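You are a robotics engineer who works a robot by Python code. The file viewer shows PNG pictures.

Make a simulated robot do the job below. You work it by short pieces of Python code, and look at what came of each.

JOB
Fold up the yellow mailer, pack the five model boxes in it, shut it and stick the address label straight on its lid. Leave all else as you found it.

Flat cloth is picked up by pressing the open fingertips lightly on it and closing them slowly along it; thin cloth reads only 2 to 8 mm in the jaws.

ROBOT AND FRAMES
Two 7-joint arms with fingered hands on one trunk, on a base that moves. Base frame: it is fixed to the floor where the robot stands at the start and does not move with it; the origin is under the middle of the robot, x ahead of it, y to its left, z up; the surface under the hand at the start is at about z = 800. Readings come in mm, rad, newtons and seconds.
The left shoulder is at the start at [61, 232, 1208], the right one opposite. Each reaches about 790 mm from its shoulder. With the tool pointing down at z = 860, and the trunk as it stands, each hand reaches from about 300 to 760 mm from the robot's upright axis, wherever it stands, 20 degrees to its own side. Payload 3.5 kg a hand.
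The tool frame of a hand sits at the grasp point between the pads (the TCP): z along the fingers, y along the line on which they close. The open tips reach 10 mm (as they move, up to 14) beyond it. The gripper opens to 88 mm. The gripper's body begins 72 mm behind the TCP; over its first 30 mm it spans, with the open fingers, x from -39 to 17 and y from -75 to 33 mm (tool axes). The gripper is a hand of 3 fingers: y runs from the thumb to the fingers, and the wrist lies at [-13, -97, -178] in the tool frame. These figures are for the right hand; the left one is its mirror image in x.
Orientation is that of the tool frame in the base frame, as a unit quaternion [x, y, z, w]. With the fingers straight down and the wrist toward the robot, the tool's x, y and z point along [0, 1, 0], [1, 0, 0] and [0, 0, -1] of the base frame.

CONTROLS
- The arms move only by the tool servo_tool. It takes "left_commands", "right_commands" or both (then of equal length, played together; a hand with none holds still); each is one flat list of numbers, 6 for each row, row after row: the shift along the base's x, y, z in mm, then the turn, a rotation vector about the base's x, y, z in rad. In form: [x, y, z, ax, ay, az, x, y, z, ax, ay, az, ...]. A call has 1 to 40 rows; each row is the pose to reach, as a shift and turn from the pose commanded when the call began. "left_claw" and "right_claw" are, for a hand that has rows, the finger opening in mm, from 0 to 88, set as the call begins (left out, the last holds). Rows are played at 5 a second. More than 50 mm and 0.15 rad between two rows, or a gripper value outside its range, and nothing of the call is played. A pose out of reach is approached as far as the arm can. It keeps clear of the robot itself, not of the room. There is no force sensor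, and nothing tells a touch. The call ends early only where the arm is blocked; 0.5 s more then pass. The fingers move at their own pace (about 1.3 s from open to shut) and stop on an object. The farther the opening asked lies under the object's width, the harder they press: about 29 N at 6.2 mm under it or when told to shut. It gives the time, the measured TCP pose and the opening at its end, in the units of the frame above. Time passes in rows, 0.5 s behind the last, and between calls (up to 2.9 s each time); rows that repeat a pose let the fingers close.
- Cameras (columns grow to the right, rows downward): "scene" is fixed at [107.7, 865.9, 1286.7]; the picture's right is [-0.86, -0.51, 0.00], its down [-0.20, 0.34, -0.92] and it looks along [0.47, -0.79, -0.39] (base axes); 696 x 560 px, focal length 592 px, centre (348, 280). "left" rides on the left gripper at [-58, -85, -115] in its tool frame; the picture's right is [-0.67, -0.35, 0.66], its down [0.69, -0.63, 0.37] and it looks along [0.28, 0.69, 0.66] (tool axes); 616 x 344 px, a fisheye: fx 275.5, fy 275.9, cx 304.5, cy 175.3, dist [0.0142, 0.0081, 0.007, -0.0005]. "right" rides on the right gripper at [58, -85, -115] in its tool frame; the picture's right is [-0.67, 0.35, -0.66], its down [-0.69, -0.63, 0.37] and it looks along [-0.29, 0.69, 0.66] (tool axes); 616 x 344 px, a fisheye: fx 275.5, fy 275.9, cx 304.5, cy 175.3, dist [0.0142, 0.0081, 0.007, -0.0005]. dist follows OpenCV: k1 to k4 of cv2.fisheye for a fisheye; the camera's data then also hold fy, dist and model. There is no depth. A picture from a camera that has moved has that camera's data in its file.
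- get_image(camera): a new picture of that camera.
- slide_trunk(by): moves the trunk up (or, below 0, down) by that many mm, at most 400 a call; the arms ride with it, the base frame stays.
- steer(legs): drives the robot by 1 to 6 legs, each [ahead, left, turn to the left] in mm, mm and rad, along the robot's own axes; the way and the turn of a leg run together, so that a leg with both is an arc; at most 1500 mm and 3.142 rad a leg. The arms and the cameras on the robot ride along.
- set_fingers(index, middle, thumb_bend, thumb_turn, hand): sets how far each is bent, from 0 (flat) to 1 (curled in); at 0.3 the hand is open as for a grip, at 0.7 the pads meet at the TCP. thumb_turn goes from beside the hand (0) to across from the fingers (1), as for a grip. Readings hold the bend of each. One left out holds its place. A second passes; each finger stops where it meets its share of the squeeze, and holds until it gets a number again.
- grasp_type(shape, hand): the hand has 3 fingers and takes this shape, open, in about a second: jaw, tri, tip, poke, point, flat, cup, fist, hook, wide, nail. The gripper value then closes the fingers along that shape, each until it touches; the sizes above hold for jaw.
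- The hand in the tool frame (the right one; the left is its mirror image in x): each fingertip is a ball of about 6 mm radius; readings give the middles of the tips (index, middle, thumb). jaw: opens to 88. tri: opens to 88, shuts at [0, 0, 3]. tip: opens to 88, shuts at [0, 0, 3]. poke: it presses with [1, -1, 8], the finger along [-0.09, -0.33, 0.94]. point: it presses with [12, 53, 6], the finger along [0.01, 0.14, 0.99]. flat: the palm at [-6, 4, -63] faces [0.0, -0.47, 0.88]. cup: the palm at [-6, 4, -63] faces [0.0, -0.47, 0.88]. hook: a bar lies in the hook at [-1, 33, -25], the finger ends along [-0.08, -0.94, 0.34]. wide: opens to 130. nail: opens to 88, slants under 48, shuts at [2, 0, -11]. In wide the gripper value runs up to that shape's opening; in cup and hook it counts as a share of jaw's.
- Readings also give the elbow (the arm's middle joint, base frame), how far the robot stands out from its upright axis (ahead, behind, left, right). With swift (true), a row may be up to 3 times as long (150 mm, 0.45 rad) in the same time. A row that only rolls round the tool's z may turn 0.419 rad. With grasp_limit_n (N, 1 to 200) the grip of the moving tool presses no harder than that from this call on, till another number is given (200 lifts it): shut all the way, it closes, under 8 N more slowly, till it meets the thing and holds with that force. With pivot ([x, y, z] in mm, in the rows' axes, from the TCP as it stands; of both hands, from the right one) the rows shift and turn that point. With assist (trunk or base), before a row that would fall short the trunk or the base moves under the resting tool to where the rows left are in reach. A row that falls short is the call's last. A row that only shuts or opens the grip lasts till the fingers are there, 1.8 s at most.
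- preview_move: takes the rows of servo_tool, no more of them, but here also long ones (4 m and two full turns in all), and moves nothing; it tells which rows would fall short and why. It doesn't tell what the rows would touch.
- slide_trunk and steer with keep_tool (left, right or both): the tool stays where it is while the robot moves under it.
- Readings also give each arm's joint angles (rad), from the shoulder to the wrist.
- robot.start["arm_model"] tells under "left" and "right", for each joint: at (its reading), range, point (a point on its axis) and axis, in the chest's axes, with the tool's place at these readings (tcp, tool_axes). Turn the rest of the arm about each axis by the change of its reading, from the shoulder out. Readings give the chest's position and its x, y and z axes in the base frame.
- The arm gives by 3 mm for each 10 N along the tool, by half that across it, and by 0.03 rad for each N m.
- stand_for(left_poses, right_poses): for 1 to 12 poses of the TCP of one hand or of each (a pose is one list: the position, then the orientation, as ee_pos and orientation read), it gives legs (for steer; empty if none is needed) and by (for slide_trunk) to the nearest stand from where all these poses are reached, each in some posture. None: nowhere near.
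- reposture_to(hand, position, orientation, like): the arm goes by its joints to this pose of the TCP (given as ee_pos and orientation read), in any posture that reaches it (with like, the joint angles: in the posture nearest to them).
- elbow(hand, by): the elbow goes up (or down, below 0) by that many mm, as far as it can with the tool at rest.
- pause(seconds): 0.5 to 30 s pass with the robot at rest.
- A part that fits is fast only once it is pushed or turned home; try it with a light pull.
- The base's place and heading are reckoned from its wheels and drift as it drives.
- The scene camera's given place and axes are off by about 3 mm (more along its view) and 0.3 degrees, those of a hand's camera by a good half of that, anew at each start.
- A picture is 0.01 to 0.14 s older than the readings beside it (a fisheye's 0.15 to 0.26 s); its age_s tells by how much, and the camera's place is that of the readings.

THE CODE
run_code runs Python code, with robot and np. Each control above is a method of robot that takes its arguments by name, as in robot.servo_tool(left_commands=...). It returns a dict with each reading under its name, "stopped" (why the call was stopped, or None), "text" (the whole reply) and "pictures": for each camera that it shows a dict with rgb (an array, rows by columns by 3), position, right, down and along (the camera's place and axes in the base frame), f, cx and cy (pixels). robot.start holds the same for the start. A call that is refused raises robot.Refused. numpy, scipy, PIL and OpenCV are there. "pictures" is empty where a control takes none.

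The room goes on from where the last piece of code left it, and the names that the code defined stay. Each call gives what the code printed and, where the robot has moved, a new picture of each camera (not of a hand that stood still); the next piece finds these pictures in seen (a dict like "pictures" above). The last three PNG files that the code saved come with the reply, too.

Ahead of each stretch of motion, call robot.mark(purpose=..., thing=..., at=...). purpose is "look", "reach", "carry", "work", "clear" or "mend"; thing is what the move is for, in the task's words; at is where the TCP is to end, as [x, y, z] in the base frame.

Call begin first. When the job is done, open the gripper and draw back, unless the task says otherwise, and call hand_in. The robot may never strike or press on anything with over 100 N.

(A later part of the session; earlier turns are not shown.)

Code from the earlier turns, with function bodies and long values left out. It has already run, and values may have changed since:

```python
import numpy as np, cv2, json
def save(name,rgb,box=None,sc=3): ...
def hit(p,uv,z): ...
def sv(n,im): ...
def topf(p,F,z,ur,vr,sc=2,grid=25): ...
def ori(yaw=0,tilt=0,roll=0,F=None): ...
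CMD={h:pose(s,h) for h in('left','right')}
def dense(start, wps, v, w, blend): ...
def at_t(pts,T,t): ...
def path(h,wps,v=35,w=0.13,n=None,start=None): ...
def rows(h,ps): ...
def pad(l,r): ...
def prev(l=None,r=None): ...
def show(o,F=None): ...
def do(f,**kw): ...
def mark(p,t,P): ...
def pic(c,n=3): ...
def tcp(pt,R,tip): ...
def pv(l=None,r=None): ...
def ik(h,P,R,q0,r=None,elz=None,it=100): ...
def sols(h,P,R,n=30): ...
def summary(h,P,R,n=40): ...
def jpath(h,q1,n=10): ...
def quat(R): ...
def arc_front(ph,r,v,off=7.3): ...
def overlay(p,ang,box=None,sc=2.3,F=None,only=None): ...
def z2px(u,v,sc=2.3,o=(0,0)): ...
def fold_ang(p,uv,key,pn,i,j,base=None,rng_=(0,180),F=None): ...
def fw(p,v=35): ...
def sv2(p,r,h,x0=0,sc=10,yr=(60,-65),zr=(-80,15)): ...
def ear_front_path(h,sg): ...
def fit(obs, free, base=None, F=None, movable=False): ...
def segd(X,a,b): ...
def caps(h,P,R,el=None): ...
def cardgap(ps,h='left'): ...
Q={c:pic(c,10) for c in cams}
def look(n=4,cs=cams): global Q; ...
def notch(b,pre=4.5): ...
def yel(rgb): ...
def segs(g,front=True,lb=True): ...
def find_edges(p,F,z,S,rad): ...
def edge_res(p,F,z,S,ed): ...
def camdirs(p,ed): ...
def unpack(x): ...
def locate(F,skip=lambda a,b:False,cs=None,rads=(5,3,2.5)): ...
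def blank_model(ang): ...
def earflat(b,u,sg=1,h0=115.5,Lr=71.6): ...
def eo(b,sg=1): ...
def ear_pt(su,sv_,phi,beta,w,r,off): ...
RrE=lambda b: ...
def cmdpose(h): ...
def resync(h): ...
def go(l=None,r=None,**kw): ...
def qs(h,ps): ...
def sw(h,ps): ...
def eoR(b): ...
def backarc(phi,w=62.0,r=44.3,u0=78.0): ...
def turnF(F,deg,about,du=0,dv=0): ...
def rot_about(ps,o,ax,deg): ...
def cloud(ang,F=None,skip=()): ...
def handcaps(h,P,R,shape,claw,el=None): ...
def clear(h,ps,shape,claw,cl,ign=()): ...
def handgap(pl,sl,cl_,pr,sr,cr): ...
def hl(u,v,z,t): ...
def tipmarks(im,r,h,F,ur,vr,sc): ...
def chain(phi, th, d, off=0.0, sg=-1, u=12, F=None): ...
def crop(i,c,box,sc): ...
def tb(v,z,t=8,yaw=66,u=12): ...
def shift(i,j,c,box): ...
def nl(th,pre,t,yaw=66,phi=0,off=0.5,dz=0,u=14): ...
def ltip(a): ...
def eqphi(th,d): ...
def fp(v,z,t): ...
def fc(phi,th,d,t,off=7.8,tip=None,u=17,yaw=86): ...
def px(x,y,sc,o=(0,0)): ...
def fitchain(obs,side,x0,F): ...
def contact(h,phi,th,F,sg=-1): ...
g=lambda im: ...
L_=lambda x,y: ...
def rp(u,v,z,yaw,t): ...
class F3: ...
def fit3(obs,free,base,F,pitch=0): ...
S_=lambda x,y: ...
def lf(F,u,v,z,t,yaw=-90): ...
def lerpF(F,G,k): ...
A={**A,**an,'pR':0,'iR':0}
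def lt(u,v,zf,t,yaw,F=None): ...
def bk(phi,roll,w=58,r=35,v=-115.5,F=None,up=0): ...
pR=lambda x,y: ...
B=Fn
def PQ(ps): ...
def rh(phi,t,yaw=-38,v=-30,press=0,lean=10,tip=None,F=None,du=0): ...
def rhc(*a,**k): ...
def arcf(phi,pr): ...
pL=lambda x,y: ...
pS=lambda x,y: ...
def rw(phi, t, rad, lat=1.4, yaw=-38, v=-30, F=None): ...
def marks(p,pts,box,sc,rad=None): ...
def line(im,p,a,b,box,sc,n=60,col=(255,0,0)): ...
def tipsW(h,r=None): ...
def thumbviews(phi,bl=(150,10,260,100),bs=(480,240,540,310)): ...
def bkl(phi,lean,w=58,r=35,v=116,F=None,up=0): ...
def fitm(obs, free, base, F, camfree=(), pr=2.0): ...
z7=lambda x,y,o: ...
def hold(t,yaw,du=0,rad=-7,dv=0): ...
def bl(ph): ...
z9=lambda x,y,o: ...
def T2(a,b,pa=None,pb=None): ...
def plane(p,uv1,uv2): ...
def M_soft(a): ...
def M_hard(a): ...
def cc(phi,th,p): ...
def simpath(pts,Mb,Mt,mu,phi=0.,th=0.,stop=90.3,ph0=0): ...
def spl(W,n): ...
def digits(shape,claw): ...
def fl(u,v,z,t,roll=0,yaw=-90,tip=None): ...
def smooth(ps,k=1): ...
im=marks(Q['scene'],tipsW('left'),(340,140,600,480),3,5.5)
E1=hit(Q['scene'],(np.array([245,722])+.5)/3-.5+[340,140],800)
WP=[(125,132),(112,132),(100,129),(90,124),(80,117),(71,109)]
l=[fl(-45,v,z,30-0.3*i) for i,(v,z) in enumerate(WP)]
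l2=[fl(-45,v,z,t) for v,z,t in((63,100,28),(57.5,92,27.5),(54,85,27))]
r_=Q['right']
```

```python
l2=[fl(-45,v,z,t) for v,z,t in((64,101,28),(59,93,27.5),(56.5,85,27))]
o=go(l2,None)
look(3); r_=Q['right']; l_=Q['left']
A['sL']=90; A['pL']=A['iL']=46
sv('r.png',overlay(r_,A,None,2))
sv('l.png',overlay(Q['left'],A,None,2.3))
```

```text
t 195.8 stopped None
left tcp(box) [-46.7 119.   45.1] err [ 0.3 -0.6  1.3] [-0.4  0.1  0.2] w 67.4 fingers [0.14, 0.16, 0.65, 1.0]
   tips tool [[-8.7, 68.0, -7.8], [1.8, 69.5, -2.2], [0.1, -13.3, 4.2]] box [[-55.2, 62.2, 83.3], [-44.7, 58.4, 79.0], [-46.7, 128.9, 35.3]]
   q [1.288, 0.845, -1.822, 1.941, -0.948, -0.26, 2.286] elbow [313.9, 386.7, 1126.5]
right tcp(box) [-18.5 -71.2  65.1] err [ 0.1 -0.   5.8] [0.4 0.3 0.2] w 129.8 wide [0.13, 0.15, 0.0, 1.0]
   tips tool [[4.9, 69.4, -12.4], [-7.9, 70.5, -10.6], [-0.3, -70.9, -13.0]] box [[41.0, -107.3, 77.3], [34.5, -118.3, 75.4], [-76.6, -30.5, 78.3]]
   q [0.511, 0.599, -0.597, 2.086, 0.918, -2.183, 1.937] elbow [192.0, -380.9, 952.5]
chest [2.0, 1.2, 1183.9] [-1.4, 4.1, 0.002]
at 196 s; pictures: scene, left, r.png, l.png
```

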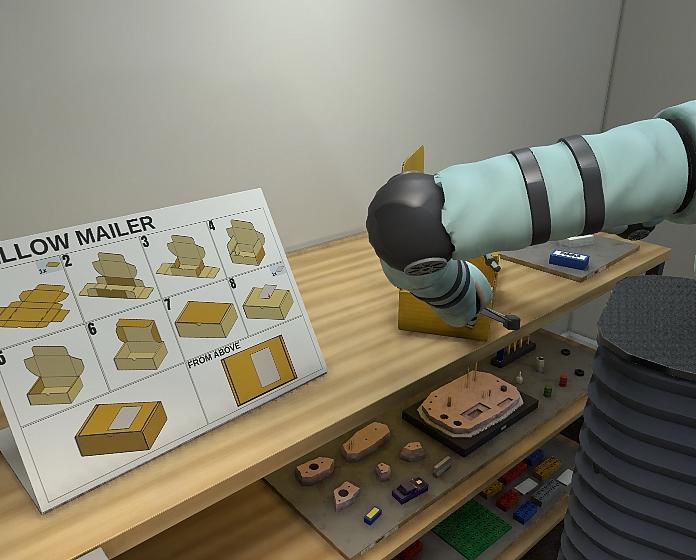

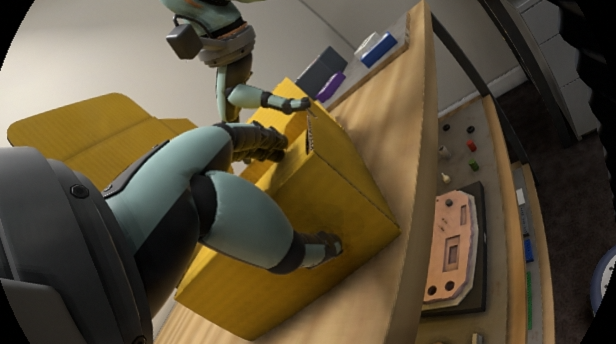

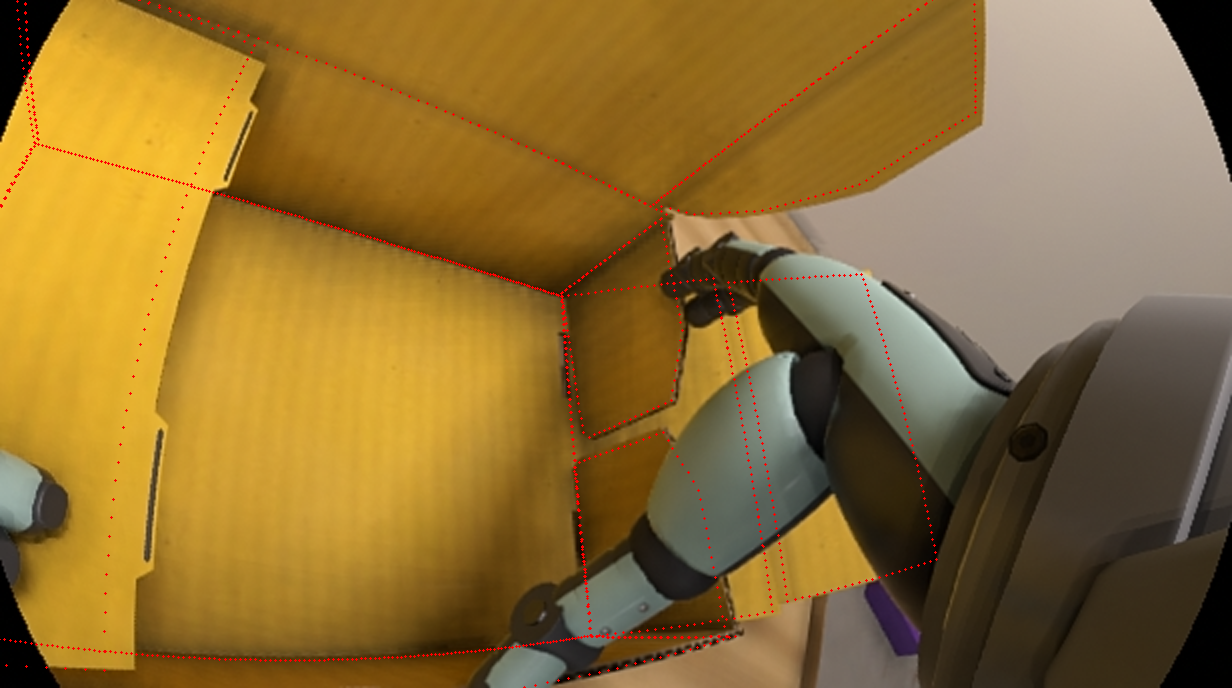

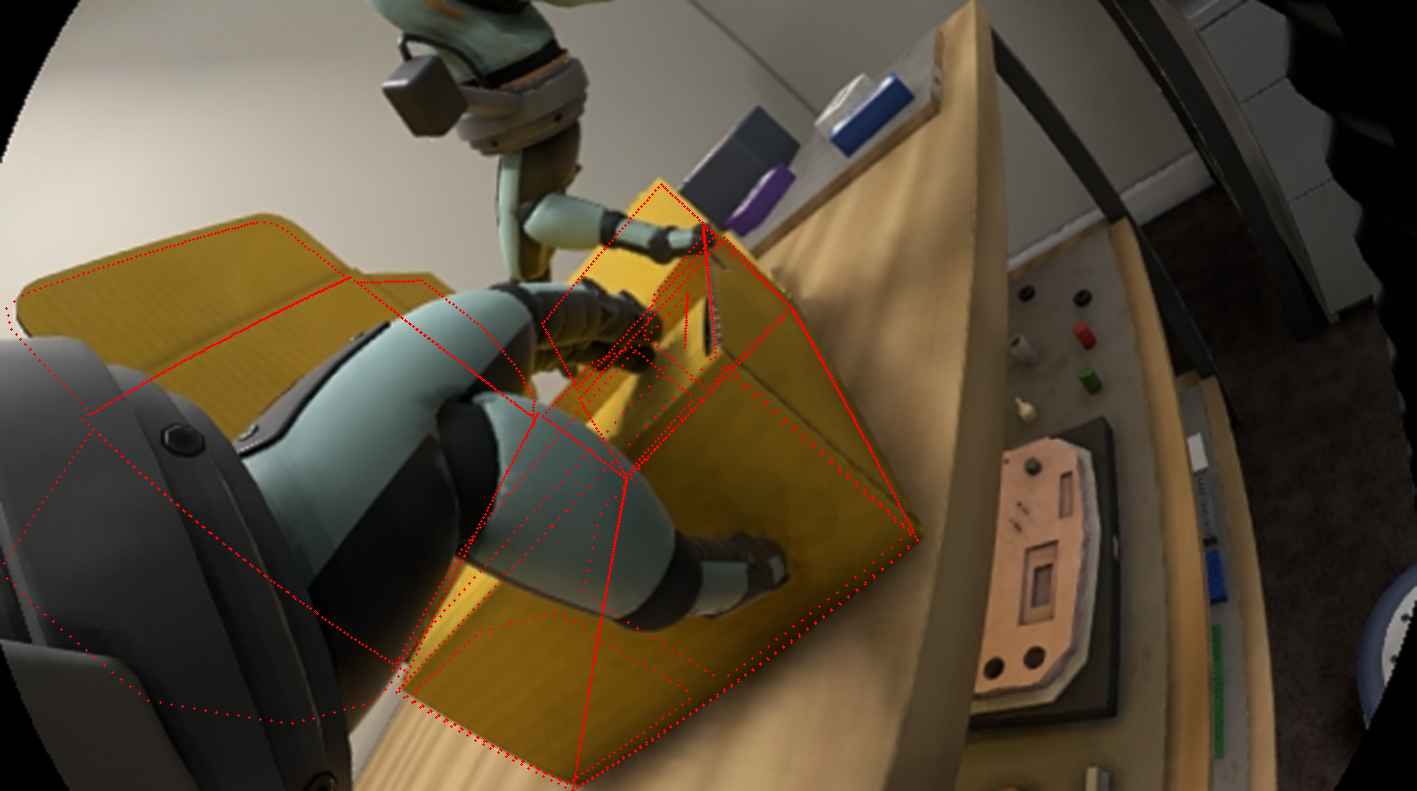

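```python
TL=np.array([0,-13.3,4.2])
P,R=CMD['left']; t0=B.l(P+R@TL); print(np.round(t0,1))
l=[tcp(B.w(t0[0]+2*k/5,t0[1]-3*k/5,t0[2]),ori(-90,27-12*k/5,0,B),TL) for k in range(1,6)]
print(pv(l=l))
mark('work','inner wall of the left side: fold it down over the ears',l[-1][0])
o=do('set_fingers',index=0.72,middle=0.72,hand='left')
o=go(l,None)
look(1); r_=Q['right']; l_=Q['left']
A['pL']=A['iL']=75
sv('r.png',overlay(r_,A,None,2))
sv('l.png',overlay(Q['left'],A,None,2.3))
```

```text
[-47.  129.6  34. ]
every row is in reach
t 197.2 stopped None
left tcp(box) [-47.4 117.3  44.3] err [-0.4 -2.4  0.5] [-0.1  0.2  0.3] w 42.6 fingers [0.35, 0.31, 0.66, 1.0]
   tips tool [[-12.2, 42.7, 3.6], [9.0, 47.7, 6.7], [0.1, -13.3, 4.2]] box [[-59.4, 77.6, 60.6], [-38.1, 71.8, 60.1], [-47.4, 127.2, 34.5]]
   q [1.295, 0.841, -1.826, 1.941, -0.939, -0.264, 2.286] elbow [314.3, 385.8, 1125.7]
right tcp(box) [-18.8 -71.5  65.1] err [-0.2 -0.4  5.8] [0.5 0.4 0.2] w 129.9 wide [0.13, 0.15, 0.0, 1.0]
   tips tool [[4.9, 69.4, -12.4], [-7.9, 70.5, -10.6], [0.7, -70.2, -12.9]] box [[40.7, -107.6, 77.2], [34.2, -118.7, 75.3], [-75.7, -30.5, 78.3]]
   q [0.511, 0.599, -0.599, 2.086, 0.918, -2.183, 1.937] elbow [192.0, -380.9, 952.5]
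chest [2.8, -0.5, 1183.8] [-1.4, 4.1, 0.002]
t 198.7 stopped None
left tcp(box) [-46.3 111.8  41.4] err [-1.3 -3.1 -0.1] [0.2 0.1 0.1] w 23.4 fingers [0.52, 0.52, 0.63, 1.0]
   tips tool [[-13.1, 22.2, 4.5], [13.2, 23.2, 6.1], [1.0, -13.8, 1.1]] box [[-59.4, 89.2, 42.8], [-33.1, 87.9, 41.4], [-45.4, 124.9, 36.8]]
   q [1.634, 0.686, -2.107, 1.939, -0.525, -0.339, 2.225] elbow [354.8, 320.5, 1199.2]
right tcp(box) [-19.6 -72.1  63.5] err [-1.  -1.   4.2] [0.4 0.2 0.2] w 129.9 wide [0.13, 0.15, 0.0, 1.0]
   tips tool [[4.9, 69.4, -12.4], [-7.9, 70.5, -10.6], [0.7, -70.8, -13.9]] box [[39.9, -108.2, 75.8], [33.4, -119.3, 73.9], [-77.0, -30.7, 77.6]]
   q [0.51, 0.599, -0.599, 2.087, 0.916, -2.183, 1.937] elbow [192.0, -380.9, 952.5]
chest [1.4, -0.2, 1184.1] [-1.4, 4.1, 0.002]
at 199 s; pictures: scene, left, r.png, l.png
```

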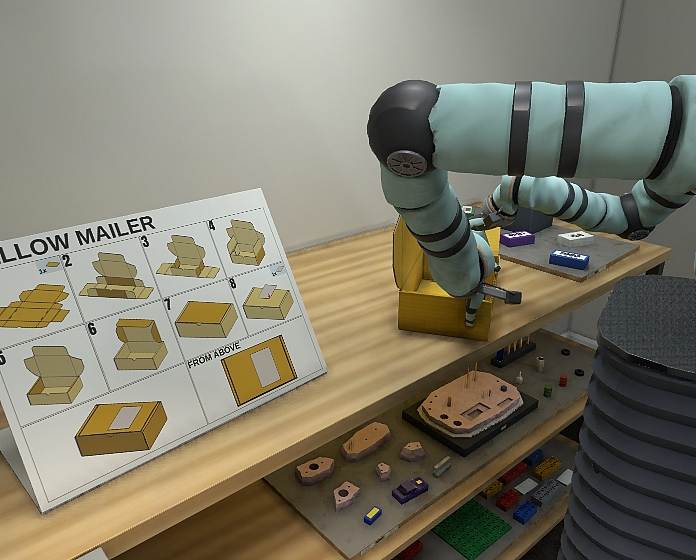

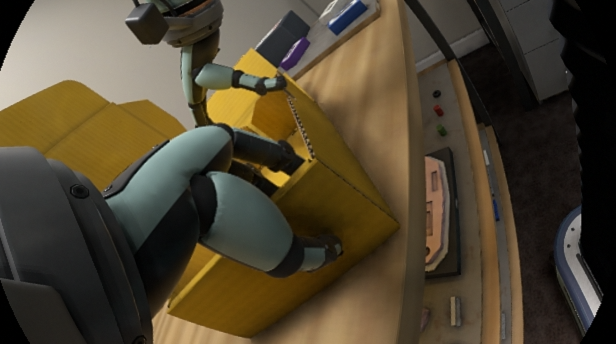

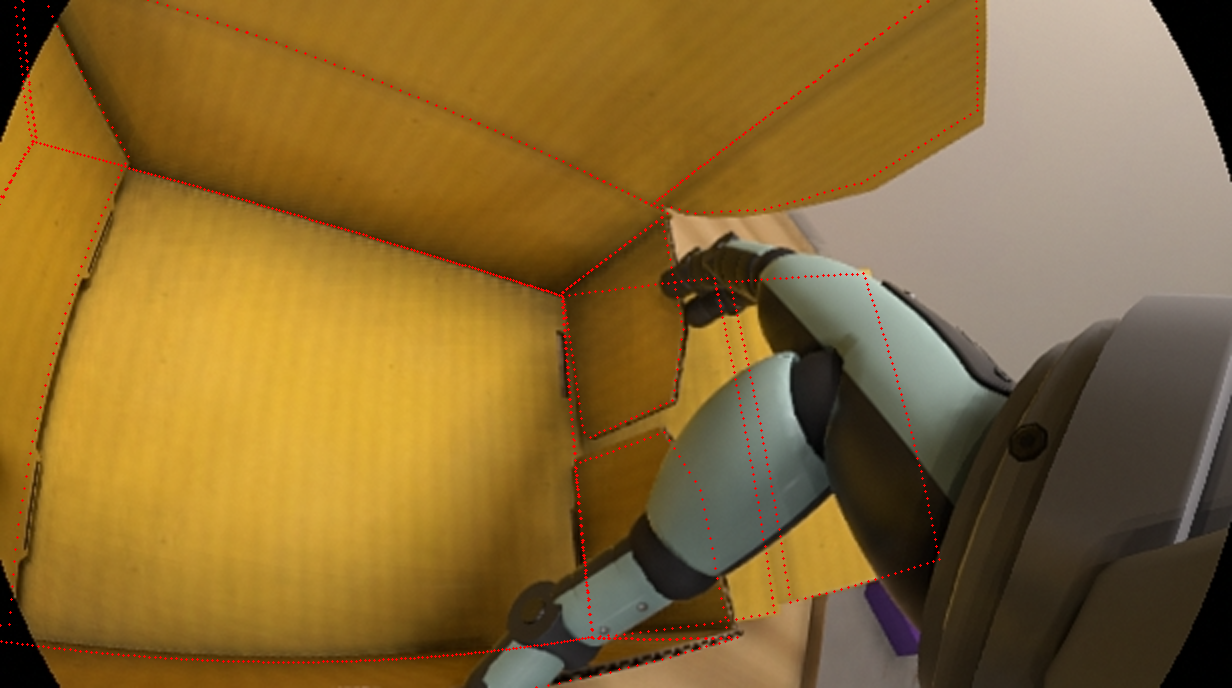

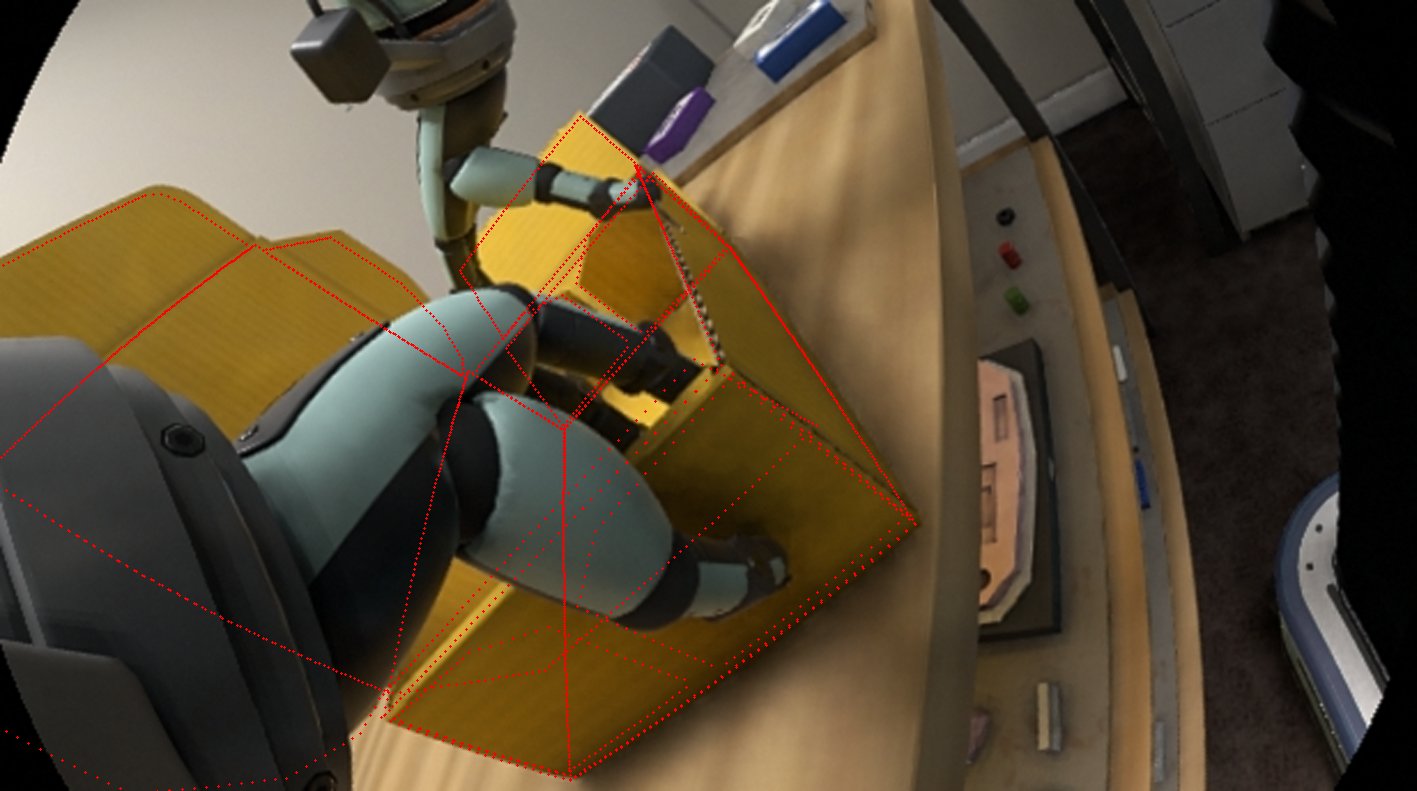

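```python
o=do('pause',seconds=1.2)
look(3); r_=Q['right']; l_=Q['left']
A['pL']=A['iL']=88
sv('r.png',overlay(r_,A,None,2))
save('r2.png',g(r_['rgb']) if False else r_['rgb'],(0,20,140,330),3)
sv('l.png',overlay(Q['left'],A,None,2.3))
print(o['text'])
```

```text
t 200.3 stopped None
left tcp(box) [-44.5 112.1  41.4] err [ 0.5 -2.8 -0.1] [0.3 0.  0.2] w 16.2 fingers [0.6, 0.6, 0.64, 1.0]
   tips tool [[-12.5, 14.9, 3.3], [13.2, 15.7, 4.0], [0.5, -12.9, 2.9]] box [[-57.0, 96.8, 42.0], [-31.3, 95.9, 41.5], [-44.0, 123.8, 35.3]]
   q [1.635, 0.684, -2.108, 1.936, -0.522, -0.339, 2.224] elbow [352.6, 318.5, 1201.0]
right tcp(box) [-19.5 -71.6  63.5] err [-0.9 -0.5  4.2] [0.4 0.2 0.2] w 129.8 wide [0.13, 0.15, 0.0, 1.0]
   tips tool [[4.9, 69.4, -12.4], [-7.9, 70.5, -10.6], [2.3, -71.3, -13.5]] box [[40.0, -107.8, 75.8], [33.5, -118.8, 73.9], [-76.4, -28.7, 77.2]]
   q [0.51, 0.597, -0.599, 2.087, 0.916, -2.183, 1.939] elbow [192.0, -380.9, 952.5]
chest [1.7, -0.0, 1184.1] [-1.4, 4.1, 0.002]
clock: 200.3
left_ee_pos: [384.5, -15.6, 841.4]
left_orientation: [0.984, 0.125, 0.016, 0.127]
left_grip_width: 16.2
left_shape: fingers
left_bend: [0.6, 0.6, 0.64, 1.0]
left_fingertips: [[-12.5, 14.9, 3.3], [13.2, 15.7, 4.0], [0.5, -12.9, 2.9]]
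left_joint angles: [1.635, 0.684, -2.108, 1.936, -0.522, -0.339, 2.224]
left_elbow: [352.6, 318.5, 1201.0]
right_ee_pos: [454.2, -187.4, 863.5]
right_orientation: [0.824, 0.567, 0.001, -0.002]
right_grip_width: 129.8
right_shape: wide
right_bend: [0.13, 0.15, 0.0, 1.0]
right_fingertips: [[4.9, 69.4, -12.4], [-7.9, 70.5, -10.6], [2.3, -71.3, -13.5]]
right_joint angles: [0.51, 0.597, -0.599, 2.087, 0.916, -2.183, 1.939]
right_elbow: [192.0, -380.9, 952.5]
trunk travel left (down, up): [-260.0, 195.0]
robot x, y, heading: [-1.4, 4.1, 0.002]
stands out: [531.0, 230.0, 388.0, 456.0]
chest position: [1.7, -0.0, 1184.1]
chest axes: [[0.9947, 0.0001, -0.1032], [0.0, 1.0, 0.0006], [0.1032, -0.0006, 0.9947]]
at 200 s; pictures: scene, left, r.png, r2.png, l.png
```

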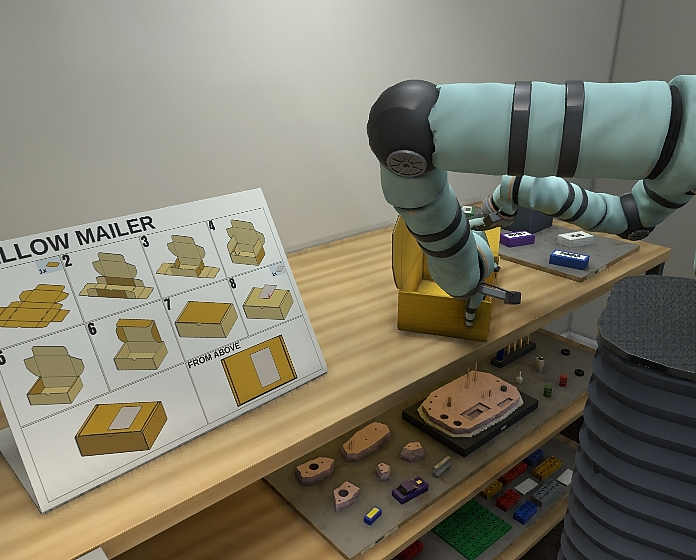

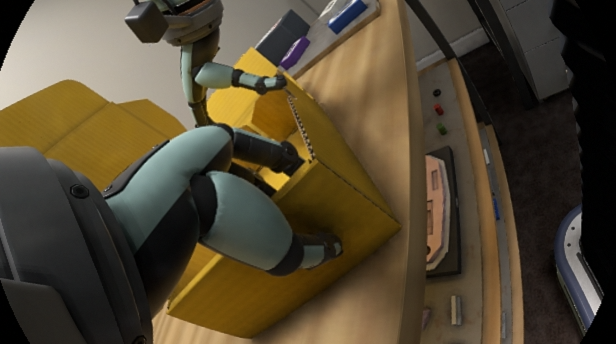

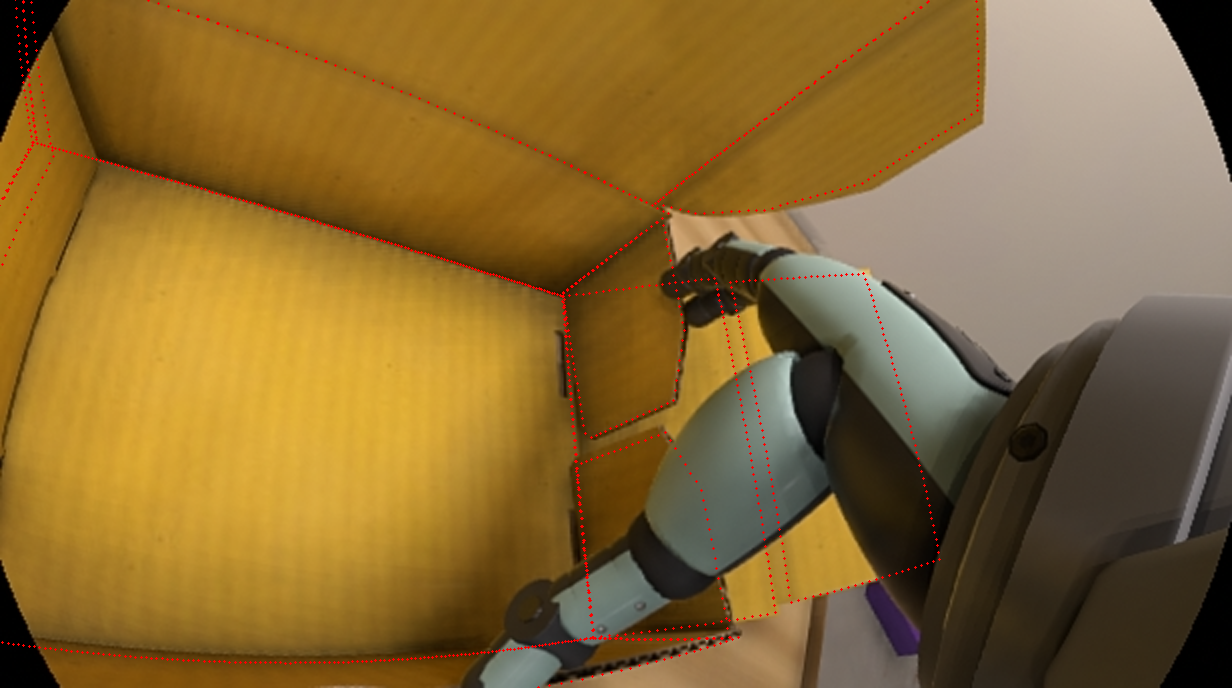

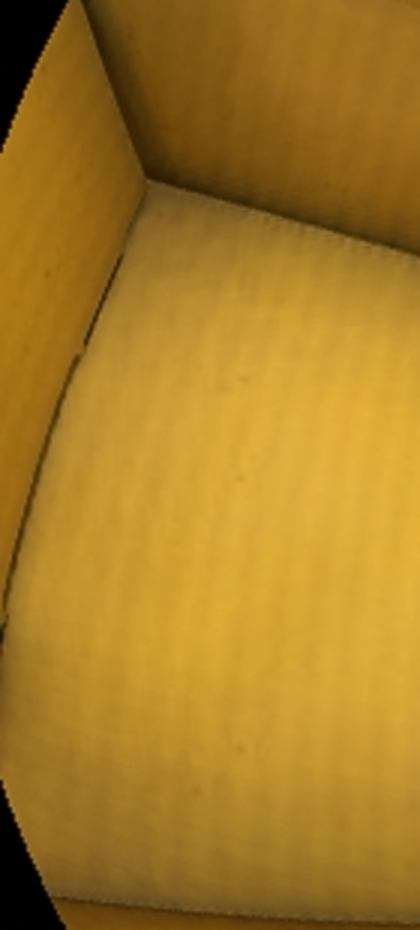

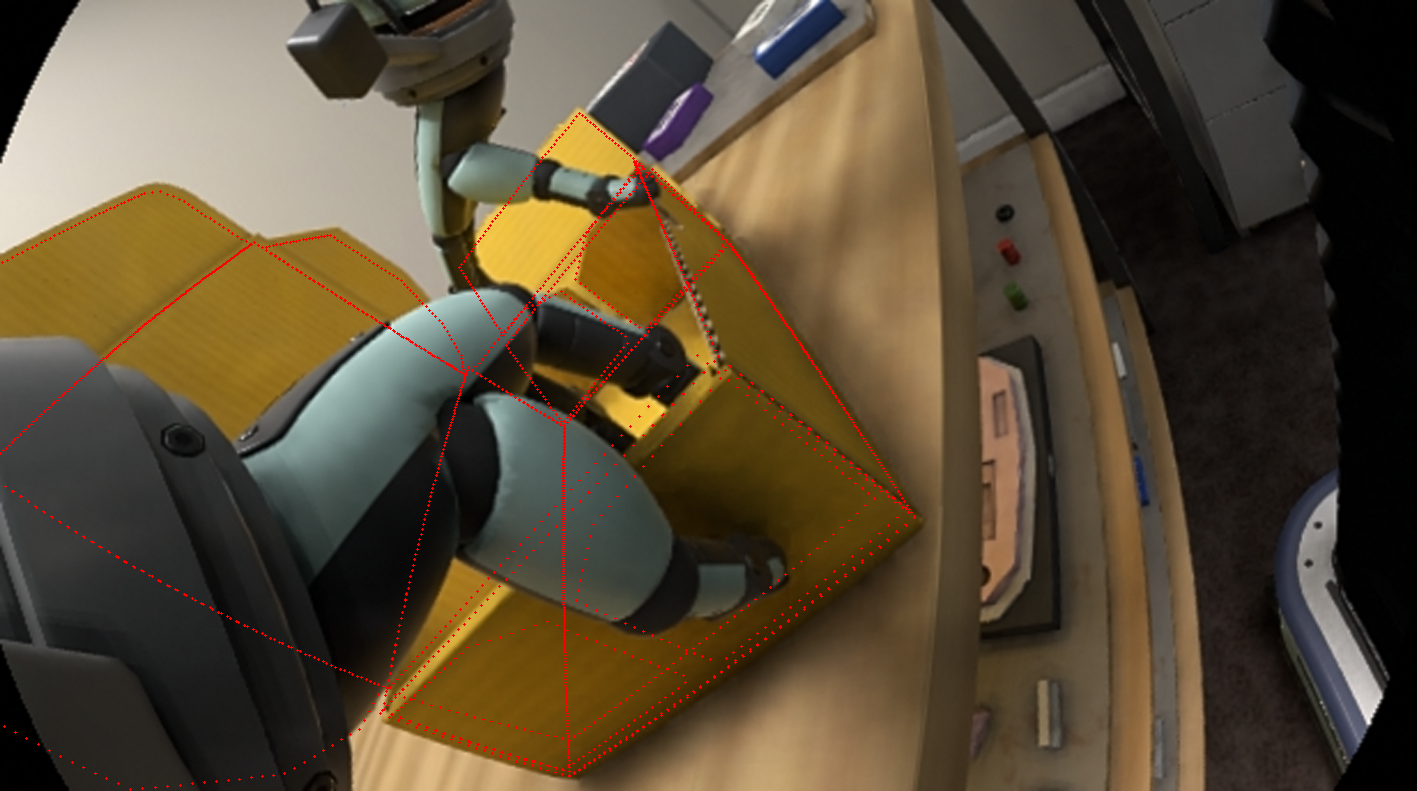

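```python
def innerL(p,n='r2.png'):
    im=topf(p,B,2,(-80,85),(60,130),sc=7,grid=10); sv(n,im)
innerL(r_,'r1.png')
o=do('pause',seconds=1.0)
look(3); r_=Q['right']; l_=Q['left']
innerL(r_)
```

```text
t 201.3 stopped None
left tcp(box) [-44.5 112.1  41.4] err [ 0.5 -2.8 -0.1] [0.3 0.  0.2] w 16.2 fingers [0.6, 0.6, 0.64, 1.0]
   tips tool [[-12.5, 14.9, 3.3], [13.2, 15.7, 4.0], [0.5, -12.9, 2.9]] box [[-57.0, 96.8, 42.0], [-31.3, 95.9, 41.5], [-44.0, 123.8, 35.3]]
   q [1.635, 0.684, -2.108, 1.936, -0.522, -0.339, 2.224] elbow [352.6, 318.5, 1201.0]
right tcp(box) [-17.9 -72.6  64.3] err [ 0.7 -1.4  5. ] [0.4 0.2 0.2] w 129.8 wide [0.13, 0.15, 0.0, 1.0]
   tips tool [[4.9, 69.4, -12.4], [-7.9, 70.5, -10.6], [0.8, -70.8, -13.7]] box [[41.6, -108.7, 76.6], [35.1, -119.8, 74.7], [-75.2, -31.1, 78.2]]
   q [0.51, 0.597, -0.599, 2.087, 0.916, -2.185, 1.939] elbow [192.0, -380.9, 952.5]
chest [1.7, 0.1, 1184.2] [-1.4, 4.1, 0.002]
at 201 s; pictures: scene, r1.png, r2.png
```

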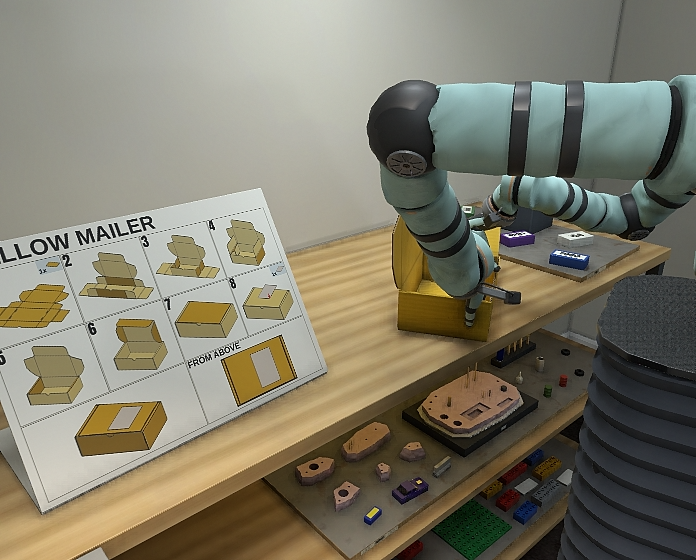

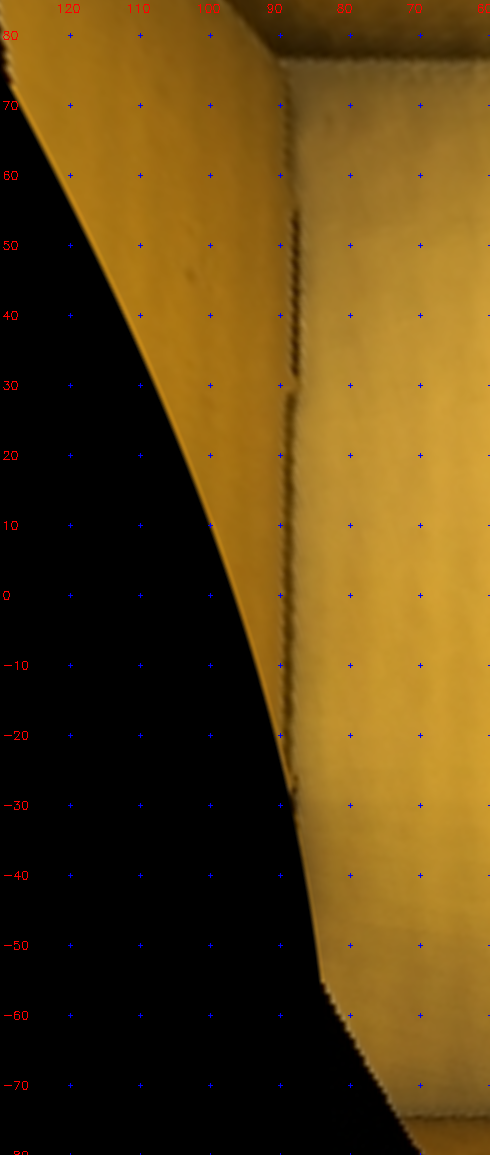

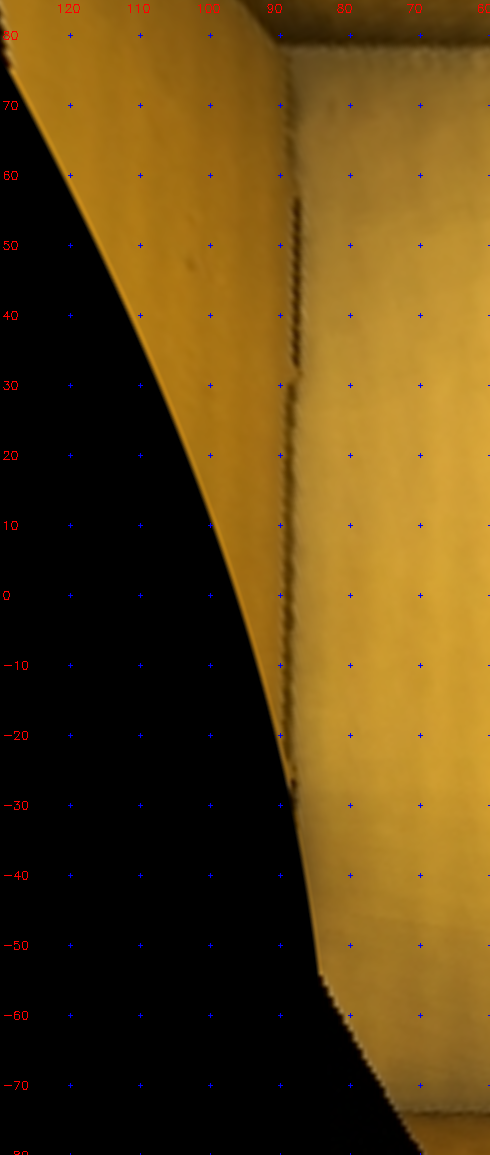

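```python
look(8); r_=Q['right']; l_=Q['left']
sv('l.png',marks(l_,[],(270,130,340,200),14))
sv('l2.png',marks(l_,[],(150,240,240,330),10))
sv('r.png',marks(r_,[],(0,10,90,180),7))
```

```text
at 201 s; pictures: l.png, l2.png, r.png
```

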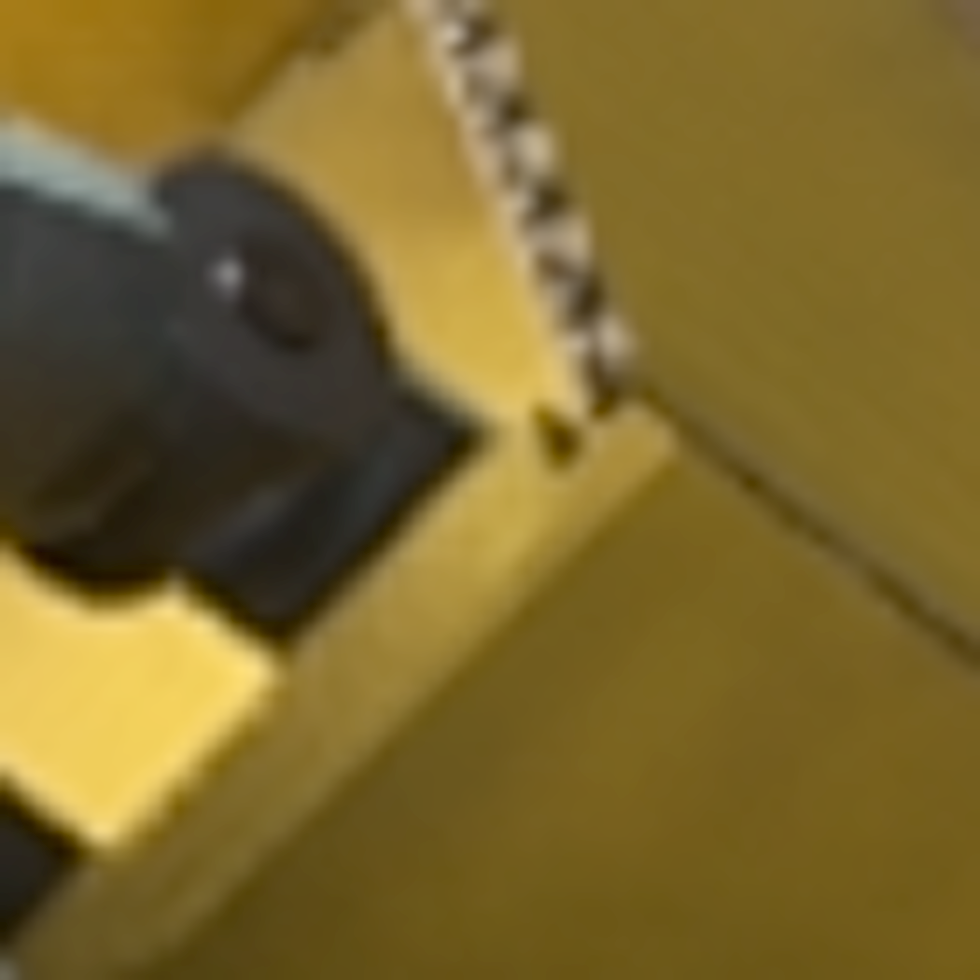

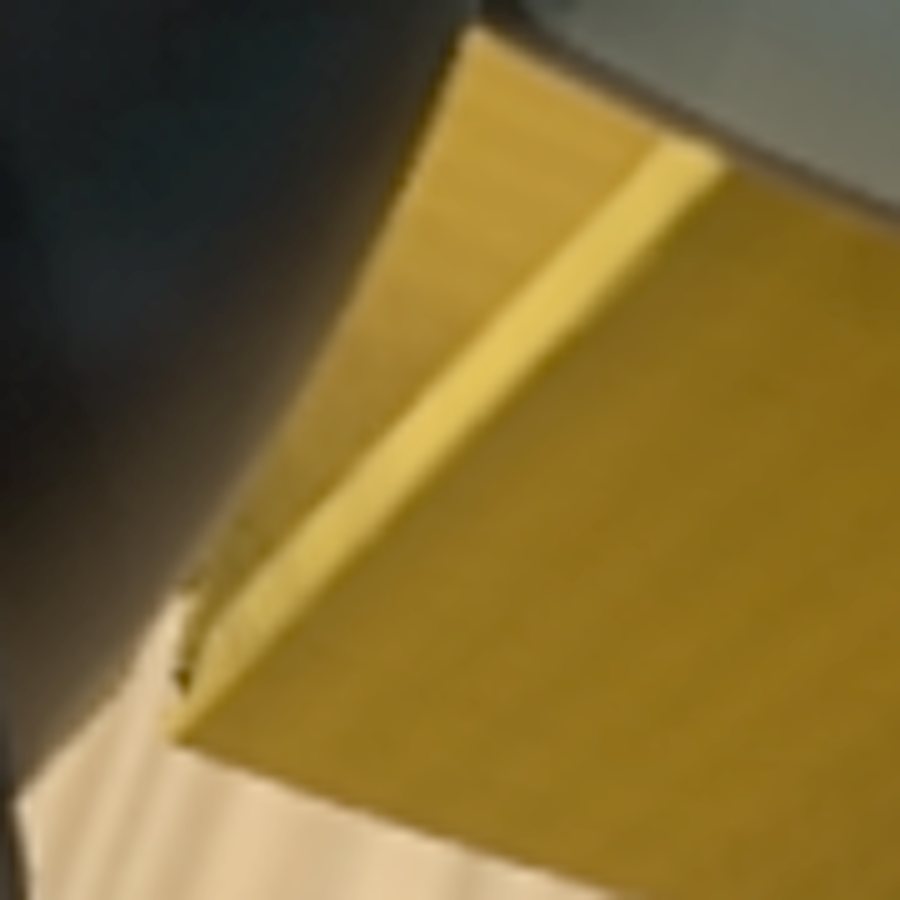

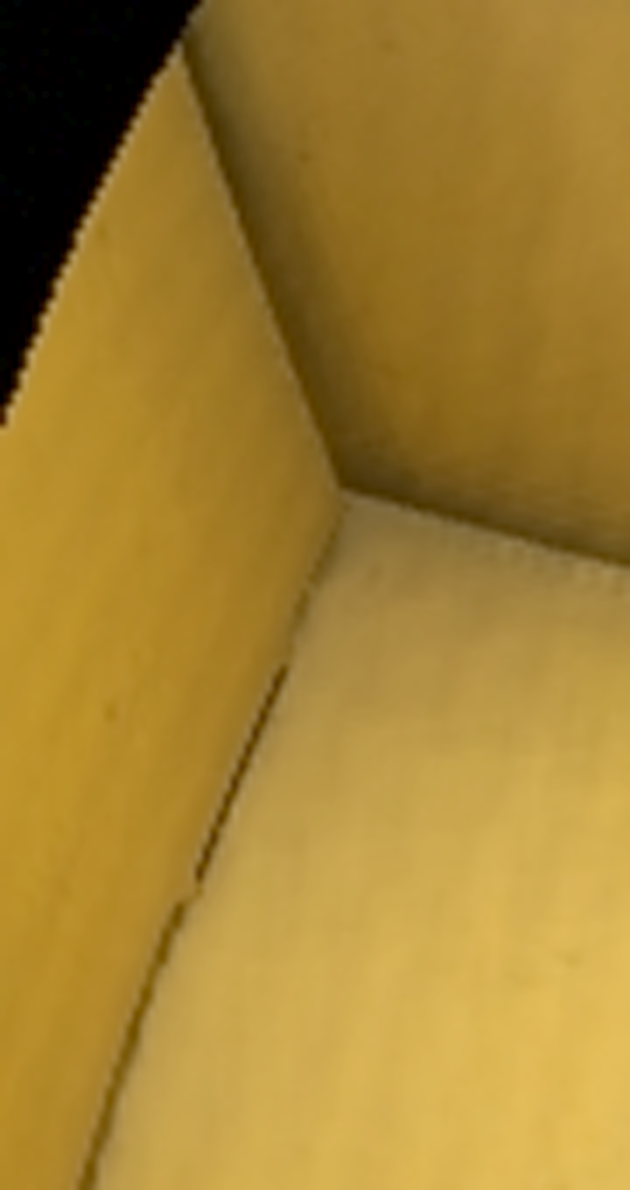

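```python
P,R=CMD['left']
l=[(P+B.R@np.array([0,k,0]),R) for k in (0.8,1.6,2.2,2.5,2.5,2.5)]
mark('work','inner wall of the left side: press it out against the ears',l[-1][0])
o=go(l,None,lc=0,grasp_limit_n=200)
look(4); r_=Q['right']; l_=Q['left']
innerL(r_)
sv('l.png',overlay(Q['left'],A,None,2.3))
sv('r.png',overlay(r_,A,None,2))
```

```text
t 202.9 stopped None
left tcp(box) [-44.5 113.1  41.7] err [ 0.5 -4.3  0.2] [0.2 0.  0. ] w 13.0 wide [0.61, 0.6, 0.65, 1.0]
   tips tool [[-5.5, 15.6, 3.8], [8.8, 16.8, 4.3], [0.0, -9.7, 2.3]] box [[-50.0, 97.1, 42.0], [-35.7, 95.8, 41.8], [-44.6, 121.9, 37.0]]
   q [1.63, 0.693, -2.105, 1.941, -0.531, -0.335, 2.22] elbow [351.0, 321.5, 1197.6]
right tcp(box) [-17.8 -72.5  64.3] err [ 0.8 -1.4  5. ] [ 0.4  0.3 -0.1] w 129.7 wide [0.13, 0.15, 0.0, 1.0]
   tips tool [[4.9, 69.4, -12.4], [-7.9, 70.5, -10.6], [0.8, -70.8, -13.7]] box [[41.5, -108.8, 76.5], [35.0, -119.9, 74.6], [-75.0, -30.7, 78.2]]
   q [0.51, 0.595, -0.599, 2.086, 0.916, -2.187, 1.941] elbow [192.0, -380.9, 952.5]
chest [1.5, -0.0, 1184.2] [-1.4, 4.1, 0.002]
at 203 s; pictures: scene, left, r2.png, l.png, r.png
```

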